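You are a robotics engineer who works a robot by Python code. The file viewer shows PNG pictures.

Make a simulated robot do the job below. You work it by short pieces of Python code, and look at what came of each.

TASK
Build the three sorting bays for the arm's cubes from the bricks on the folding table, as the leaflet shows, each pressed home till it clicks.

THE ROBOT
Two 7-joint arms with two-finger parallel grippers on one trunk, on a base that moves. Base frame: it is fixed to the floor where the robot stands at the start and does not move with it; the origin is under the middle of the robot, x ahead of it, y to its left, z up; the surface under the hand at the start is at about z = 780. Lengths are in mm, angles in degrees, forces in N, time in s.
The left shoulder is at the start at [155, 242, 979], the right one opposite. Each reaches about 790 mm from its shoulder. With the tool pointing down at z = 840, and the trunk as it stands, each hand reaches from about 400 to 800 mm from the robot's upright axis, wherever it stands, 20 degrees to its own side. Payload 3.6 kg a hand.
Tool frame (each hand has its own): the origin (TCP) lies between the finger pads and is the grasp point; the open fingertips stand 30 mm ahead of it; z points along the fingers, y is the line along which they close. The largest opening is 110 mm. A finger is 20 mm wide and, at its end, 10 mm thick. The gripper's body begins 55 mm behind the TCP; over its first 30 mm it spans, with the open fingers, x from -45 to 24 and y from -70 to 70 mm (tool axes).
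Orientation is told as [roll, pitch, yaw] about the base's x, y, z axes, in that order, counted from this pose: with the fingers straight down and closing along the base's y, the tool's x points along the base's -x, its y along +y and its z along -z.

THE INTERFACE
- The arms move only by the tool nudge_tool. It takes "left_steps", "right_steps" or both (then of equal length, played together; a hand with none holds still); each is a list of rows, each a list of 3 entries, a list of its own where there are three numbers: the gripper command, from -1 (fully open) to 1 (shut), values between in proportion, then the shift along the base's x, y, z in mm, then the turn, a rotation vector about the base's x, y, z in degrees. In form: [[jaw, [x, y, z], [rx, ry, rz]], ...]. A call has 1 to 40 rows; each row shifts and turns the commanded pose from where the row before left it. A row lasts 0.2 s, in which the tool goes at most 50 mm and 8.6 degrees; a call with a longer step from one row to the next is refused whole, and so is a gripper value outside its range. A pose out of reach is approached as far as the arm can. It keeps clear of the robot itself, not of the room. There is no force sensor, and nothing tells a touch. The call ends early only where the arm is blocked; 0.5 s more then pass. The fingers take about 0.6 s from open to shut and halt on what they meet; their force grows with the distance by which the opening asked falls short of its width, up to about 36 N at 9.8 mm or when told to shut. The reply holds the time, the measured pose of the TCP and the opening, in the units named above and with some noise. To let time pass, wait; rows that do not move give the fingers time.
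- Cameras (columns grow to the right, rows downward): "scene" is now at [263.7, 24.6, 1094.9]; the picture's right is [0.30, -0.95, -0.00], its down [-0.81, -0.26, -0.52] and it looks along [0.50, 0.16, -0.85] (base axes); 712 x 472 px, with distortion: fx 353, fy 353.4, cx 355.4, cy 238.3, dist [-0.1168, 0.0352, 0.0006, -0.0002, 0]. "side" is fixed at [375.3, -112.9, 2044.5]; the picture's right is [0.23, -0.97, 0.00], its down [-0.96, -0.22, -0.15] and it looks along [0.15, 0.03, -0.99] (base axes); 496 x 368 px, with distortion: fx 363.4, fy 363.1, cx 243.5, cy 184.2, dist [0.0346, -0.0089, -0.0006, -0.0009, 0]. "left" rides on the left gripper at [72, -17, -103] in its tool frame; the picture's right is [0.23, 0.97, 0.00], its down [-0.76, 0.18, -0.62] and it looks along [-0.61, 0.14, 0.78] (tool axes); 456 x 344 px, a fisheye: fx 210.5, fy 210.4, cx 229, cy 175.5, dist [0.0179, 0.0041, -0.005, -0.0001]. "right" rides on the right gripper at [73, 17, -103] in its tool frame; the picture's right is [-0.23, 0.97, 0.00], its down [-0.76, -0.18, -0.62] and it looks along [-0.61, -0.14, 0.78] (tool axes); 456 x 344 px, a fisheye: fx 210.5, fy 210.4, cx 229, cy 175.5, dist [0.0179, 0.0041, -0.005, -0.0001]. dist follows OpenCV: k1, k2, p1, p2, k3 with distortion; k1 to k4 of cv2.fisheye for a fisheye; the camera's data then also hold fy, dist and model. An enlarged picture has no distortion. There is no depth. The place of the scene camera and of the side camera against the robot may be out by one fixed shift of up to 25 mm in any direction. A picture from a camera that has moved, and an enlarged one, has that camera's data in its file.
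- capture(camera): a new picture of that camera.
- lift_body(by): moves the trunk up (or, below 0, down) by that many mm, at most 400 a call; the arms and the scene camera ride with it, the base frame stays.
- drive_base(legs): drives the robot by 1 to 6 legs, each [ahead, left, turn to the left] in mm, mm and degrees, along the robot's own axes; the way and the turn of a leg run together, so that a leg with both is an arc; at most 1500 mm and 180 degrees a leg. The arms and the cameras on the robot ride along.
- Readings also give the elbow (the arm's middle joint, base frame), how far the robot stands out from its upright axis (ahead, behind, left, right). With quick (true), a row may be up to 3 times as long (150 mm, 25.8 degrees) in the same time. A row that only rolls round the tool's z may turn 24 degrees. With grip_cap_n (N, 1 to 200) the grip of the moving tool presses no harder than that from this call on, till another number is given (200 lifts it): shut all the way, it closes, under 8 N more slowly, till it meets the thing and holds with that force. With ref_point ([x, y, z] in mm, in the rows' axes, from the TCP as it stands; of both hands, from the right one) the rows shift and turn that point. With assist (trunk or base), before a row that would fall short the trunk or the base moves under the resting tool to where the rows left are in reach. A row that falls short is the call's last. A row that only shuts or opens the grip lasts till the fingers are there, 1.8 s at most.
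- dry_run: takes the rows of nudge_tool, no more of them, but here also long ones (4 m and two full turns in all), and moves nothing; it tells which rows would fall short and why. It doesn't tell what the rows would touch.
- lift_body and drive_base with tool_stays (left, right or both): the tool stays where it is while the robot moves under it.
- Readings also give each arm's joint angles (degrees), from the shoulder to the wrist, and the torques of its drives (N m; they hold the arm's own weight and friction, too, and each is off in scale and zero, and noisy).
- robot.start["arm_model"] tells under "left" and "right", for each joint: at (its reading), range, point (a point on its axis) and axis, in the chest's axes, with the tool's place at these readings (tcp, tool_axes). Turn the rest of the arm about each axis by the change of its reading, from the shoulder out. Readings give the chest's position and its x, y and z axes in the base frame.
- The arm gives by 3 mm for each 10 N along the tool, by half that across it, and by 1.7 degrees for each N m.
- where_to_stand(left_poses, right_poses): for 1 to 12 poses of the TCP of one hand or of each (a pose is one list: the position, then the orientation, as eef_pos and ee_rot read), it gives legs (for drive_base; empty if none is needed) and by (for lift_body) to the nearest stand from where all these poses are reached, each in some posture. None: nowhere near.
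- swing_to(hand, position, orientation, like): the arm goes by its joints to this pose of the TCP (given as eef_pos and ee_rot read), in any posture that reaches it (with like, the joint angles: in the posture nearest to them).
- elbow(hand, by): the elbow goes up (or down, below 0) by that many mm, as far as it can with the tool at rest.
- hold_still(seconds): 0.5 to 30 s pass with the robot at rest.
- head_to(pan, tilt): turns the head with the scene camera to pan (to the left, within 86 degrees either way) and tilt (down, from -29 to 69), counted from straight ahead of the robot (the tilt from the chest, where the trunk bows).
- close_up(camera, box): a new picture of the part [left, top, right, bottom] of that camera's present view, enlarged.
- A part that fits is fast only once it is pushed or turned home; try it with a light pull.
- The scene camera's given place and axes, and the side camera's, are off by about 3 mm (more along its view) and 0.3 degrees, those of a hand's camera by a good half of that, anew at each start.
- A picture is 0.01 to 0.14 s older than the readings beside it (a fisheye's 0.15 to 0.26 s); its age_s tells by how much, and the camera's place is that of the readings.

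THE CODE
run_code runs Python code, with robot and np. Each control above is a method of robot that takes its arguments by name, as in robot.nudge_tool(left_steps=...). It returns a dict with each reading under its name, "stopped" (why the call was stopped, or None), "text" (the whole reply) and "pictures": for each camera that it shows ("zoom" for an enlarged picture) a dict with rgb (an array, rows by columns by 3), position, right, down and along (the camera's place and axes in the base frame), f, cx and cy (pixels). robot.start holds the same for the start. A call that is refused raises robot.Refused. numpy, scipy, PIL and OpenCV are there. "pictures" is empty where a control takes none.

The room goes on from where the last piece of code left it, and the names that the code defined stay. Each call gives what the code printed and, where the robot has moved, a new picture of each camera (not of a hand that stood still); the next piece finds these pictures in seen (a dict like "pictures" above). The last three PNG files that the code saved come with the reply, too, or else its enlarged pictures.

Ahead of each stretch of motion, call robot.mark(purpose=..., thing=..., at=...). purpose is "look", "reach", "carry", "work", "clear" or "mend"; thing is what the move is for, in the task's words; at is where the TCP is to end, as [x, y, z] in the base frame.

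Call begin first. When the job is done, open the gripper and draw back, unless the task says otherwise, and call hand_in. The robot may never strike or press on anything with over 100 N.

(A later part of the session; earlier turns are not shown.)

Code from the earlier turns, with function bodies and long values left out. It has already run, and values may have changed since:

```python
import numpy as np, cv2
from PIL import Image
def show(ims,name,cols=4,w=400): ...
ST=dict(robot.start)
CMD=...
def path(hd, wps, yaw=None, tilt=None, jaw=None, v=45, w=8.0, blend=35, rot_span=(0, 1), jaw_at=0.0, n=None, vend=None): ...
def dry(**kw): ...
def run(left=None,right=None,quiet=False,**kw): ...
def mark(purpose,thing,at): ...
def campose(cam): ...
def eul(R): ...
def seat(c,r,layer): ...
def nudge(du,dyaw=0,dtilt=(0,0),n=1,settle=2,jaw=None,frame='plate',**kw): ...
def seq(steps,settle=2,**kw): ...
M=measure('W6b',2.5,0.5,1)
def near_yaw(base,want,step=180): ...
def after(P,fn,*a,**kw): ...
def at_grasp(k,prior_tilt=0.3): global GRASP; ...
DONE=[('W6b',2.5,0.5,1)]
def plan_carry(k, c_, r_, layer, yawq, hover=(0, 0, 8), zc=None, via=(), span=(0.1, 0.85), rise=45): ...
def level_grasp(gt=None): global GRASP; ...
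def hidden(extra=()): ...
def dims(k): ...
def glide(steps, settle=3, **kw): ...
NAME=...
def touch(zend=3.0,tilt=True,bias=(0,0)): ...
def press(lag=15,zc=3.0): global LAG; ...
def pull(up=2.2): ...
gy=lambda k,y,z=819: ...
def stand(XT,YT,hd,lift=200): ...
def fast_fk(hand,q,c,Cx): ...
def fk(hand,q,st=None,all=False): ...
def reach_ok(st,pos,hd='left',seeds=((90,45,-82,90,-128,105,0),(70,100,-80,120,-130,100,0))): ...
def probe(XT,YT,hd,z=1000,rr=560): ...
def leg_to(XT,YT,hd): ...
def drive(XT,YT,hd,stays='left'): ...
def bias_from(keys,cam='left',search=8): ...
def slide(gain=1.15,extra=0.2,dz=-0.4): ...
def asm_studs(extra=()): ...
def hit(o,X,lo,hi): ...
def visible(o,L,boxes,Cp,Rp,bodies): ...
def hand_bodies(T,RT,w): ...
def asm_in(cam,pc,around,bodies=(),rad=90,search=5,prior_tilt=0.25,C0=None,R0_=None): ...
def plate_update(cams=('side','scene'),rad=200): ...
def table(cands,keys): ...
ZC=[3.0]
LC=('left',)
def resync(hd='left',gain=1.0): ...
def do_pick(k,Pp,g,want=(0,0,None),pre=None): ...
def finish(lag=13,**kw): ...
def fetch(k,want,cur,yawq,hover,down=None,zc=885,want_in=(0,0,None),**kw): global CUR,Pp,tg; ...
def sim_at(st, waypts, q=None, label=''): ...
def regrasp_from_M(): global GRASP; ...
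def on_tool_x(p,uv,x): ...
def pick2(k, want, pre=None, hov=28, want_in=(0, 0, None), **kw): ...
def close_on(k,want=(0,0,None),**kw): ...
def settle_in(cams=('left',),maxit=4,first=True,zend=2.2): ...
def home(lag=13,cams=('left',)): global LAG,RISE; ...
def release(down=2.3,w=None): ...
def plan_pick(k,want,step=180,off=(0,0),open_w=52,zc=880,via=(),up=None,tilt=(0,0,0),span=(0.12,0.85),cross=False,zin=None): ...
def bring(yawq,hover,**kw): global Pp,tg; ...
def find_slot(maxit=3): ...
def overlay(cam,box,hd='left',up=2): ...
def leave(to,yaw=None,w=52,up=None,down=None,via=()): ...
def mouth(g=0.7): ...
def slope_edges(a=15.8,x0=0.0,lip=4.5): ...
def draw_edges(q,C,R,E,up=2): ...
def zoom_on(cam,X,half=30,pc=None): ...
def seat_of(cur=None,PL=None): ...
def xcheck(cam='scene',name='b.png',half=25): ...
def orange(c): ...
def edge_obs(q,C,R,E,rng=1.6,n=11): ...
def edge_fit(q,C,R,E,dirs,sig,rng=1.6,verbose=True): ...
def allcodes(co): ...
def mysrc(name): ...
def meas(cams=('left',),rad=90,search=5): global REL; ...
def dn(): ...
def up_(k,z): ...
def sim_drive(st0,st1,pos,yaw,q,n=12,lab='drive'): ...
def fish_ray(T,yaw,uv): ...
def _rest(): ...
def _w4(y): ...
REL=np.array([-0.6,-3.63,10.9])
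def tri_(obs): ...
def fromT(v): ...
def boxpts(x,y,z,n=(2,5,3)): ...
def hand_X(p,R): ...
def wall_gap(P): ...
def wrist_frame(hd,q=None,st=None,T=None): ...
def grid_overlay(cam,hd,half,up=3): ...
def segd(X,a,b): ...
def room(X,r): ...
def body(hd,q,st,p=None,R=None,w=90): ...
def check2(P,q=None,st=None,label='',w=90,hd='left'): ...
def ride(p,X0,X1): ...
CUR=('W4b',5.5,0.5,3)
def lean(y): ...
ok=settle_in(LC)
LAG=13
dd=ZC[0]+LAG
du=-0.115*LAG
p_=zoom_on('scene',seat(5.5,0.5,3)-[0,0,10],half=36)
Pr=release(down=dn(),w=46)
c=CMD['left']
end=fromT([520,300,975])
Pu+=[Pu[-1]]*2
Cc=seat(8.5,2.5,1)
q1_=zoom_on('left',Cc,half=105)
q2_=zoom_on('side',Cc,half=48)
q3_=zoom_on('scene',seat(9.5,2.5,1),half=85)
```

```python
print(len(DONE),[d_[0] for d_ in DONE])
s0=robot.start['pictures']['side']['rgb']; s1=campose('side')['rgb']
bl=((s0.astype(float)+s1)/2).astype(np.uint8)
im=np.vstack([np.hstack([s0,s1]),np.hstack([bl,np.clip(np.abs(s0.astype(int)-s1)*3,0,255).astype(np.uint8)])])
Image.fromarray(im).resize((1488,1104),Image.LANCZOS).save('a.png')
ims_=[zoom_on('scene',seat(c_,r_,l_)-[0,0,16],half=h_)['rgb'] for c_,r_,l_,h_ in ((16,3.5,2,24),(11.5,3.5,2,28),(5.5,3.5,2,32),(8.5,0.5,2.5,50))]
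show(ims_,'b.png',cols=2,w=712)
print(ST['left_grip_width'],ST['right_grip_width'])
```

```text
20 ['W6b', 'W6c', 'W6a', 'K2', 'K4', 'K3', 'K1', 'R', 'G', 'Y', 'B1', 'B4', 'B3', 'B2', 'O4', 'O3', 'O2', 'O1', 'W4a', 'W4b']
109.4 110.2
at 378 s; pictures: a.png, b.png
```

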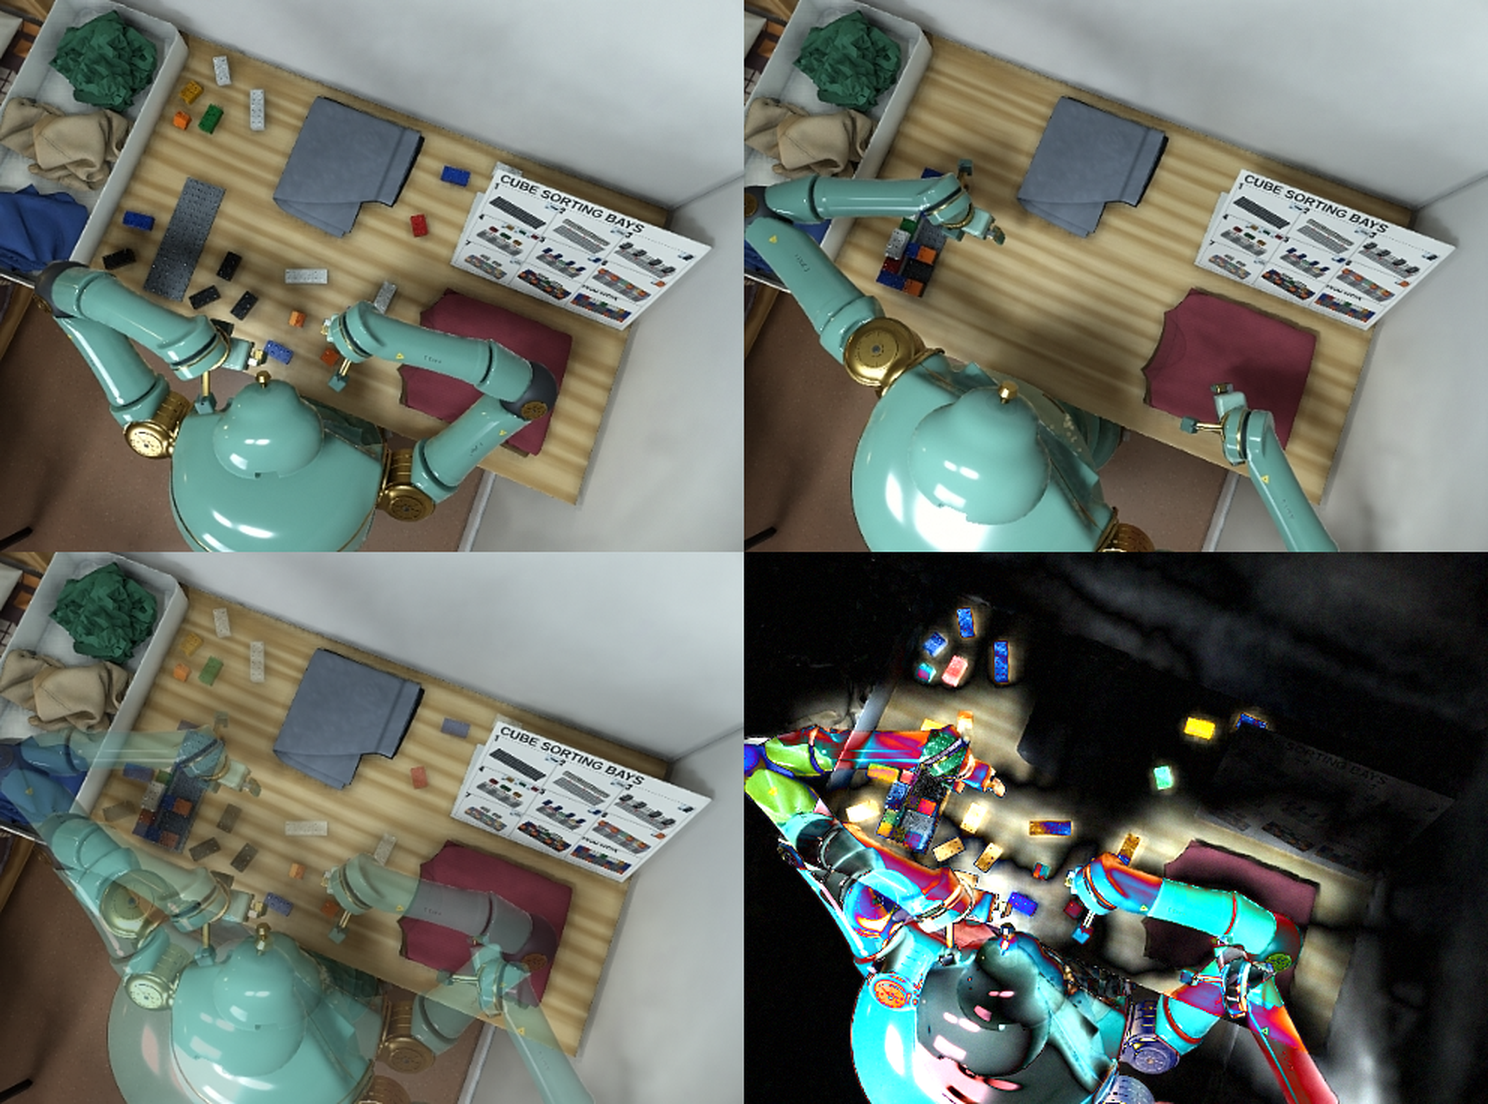

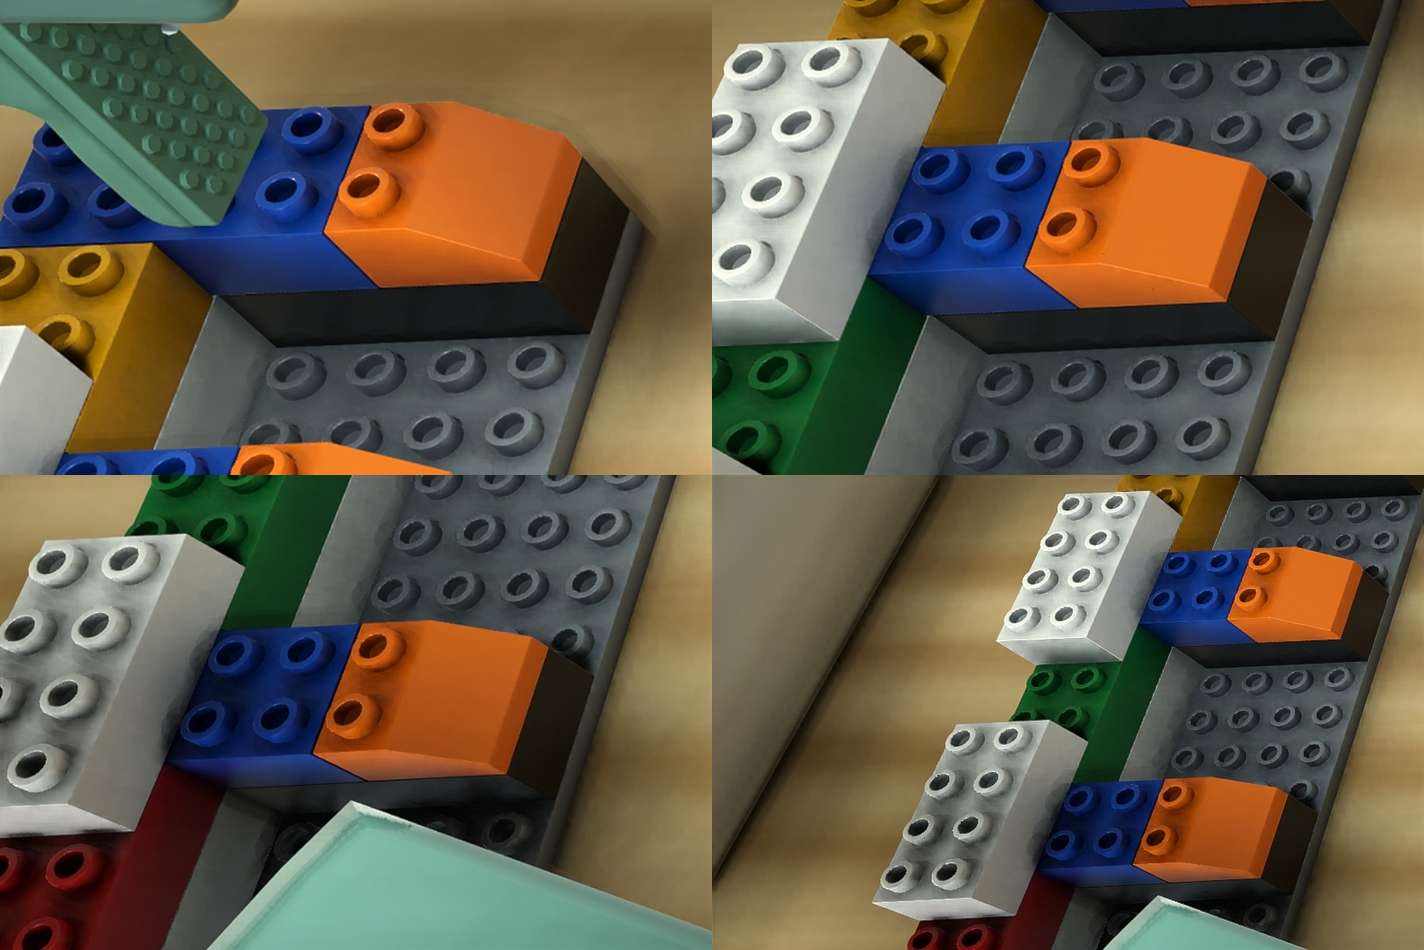

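Request:
hand_in()

```text
Handed in.
```

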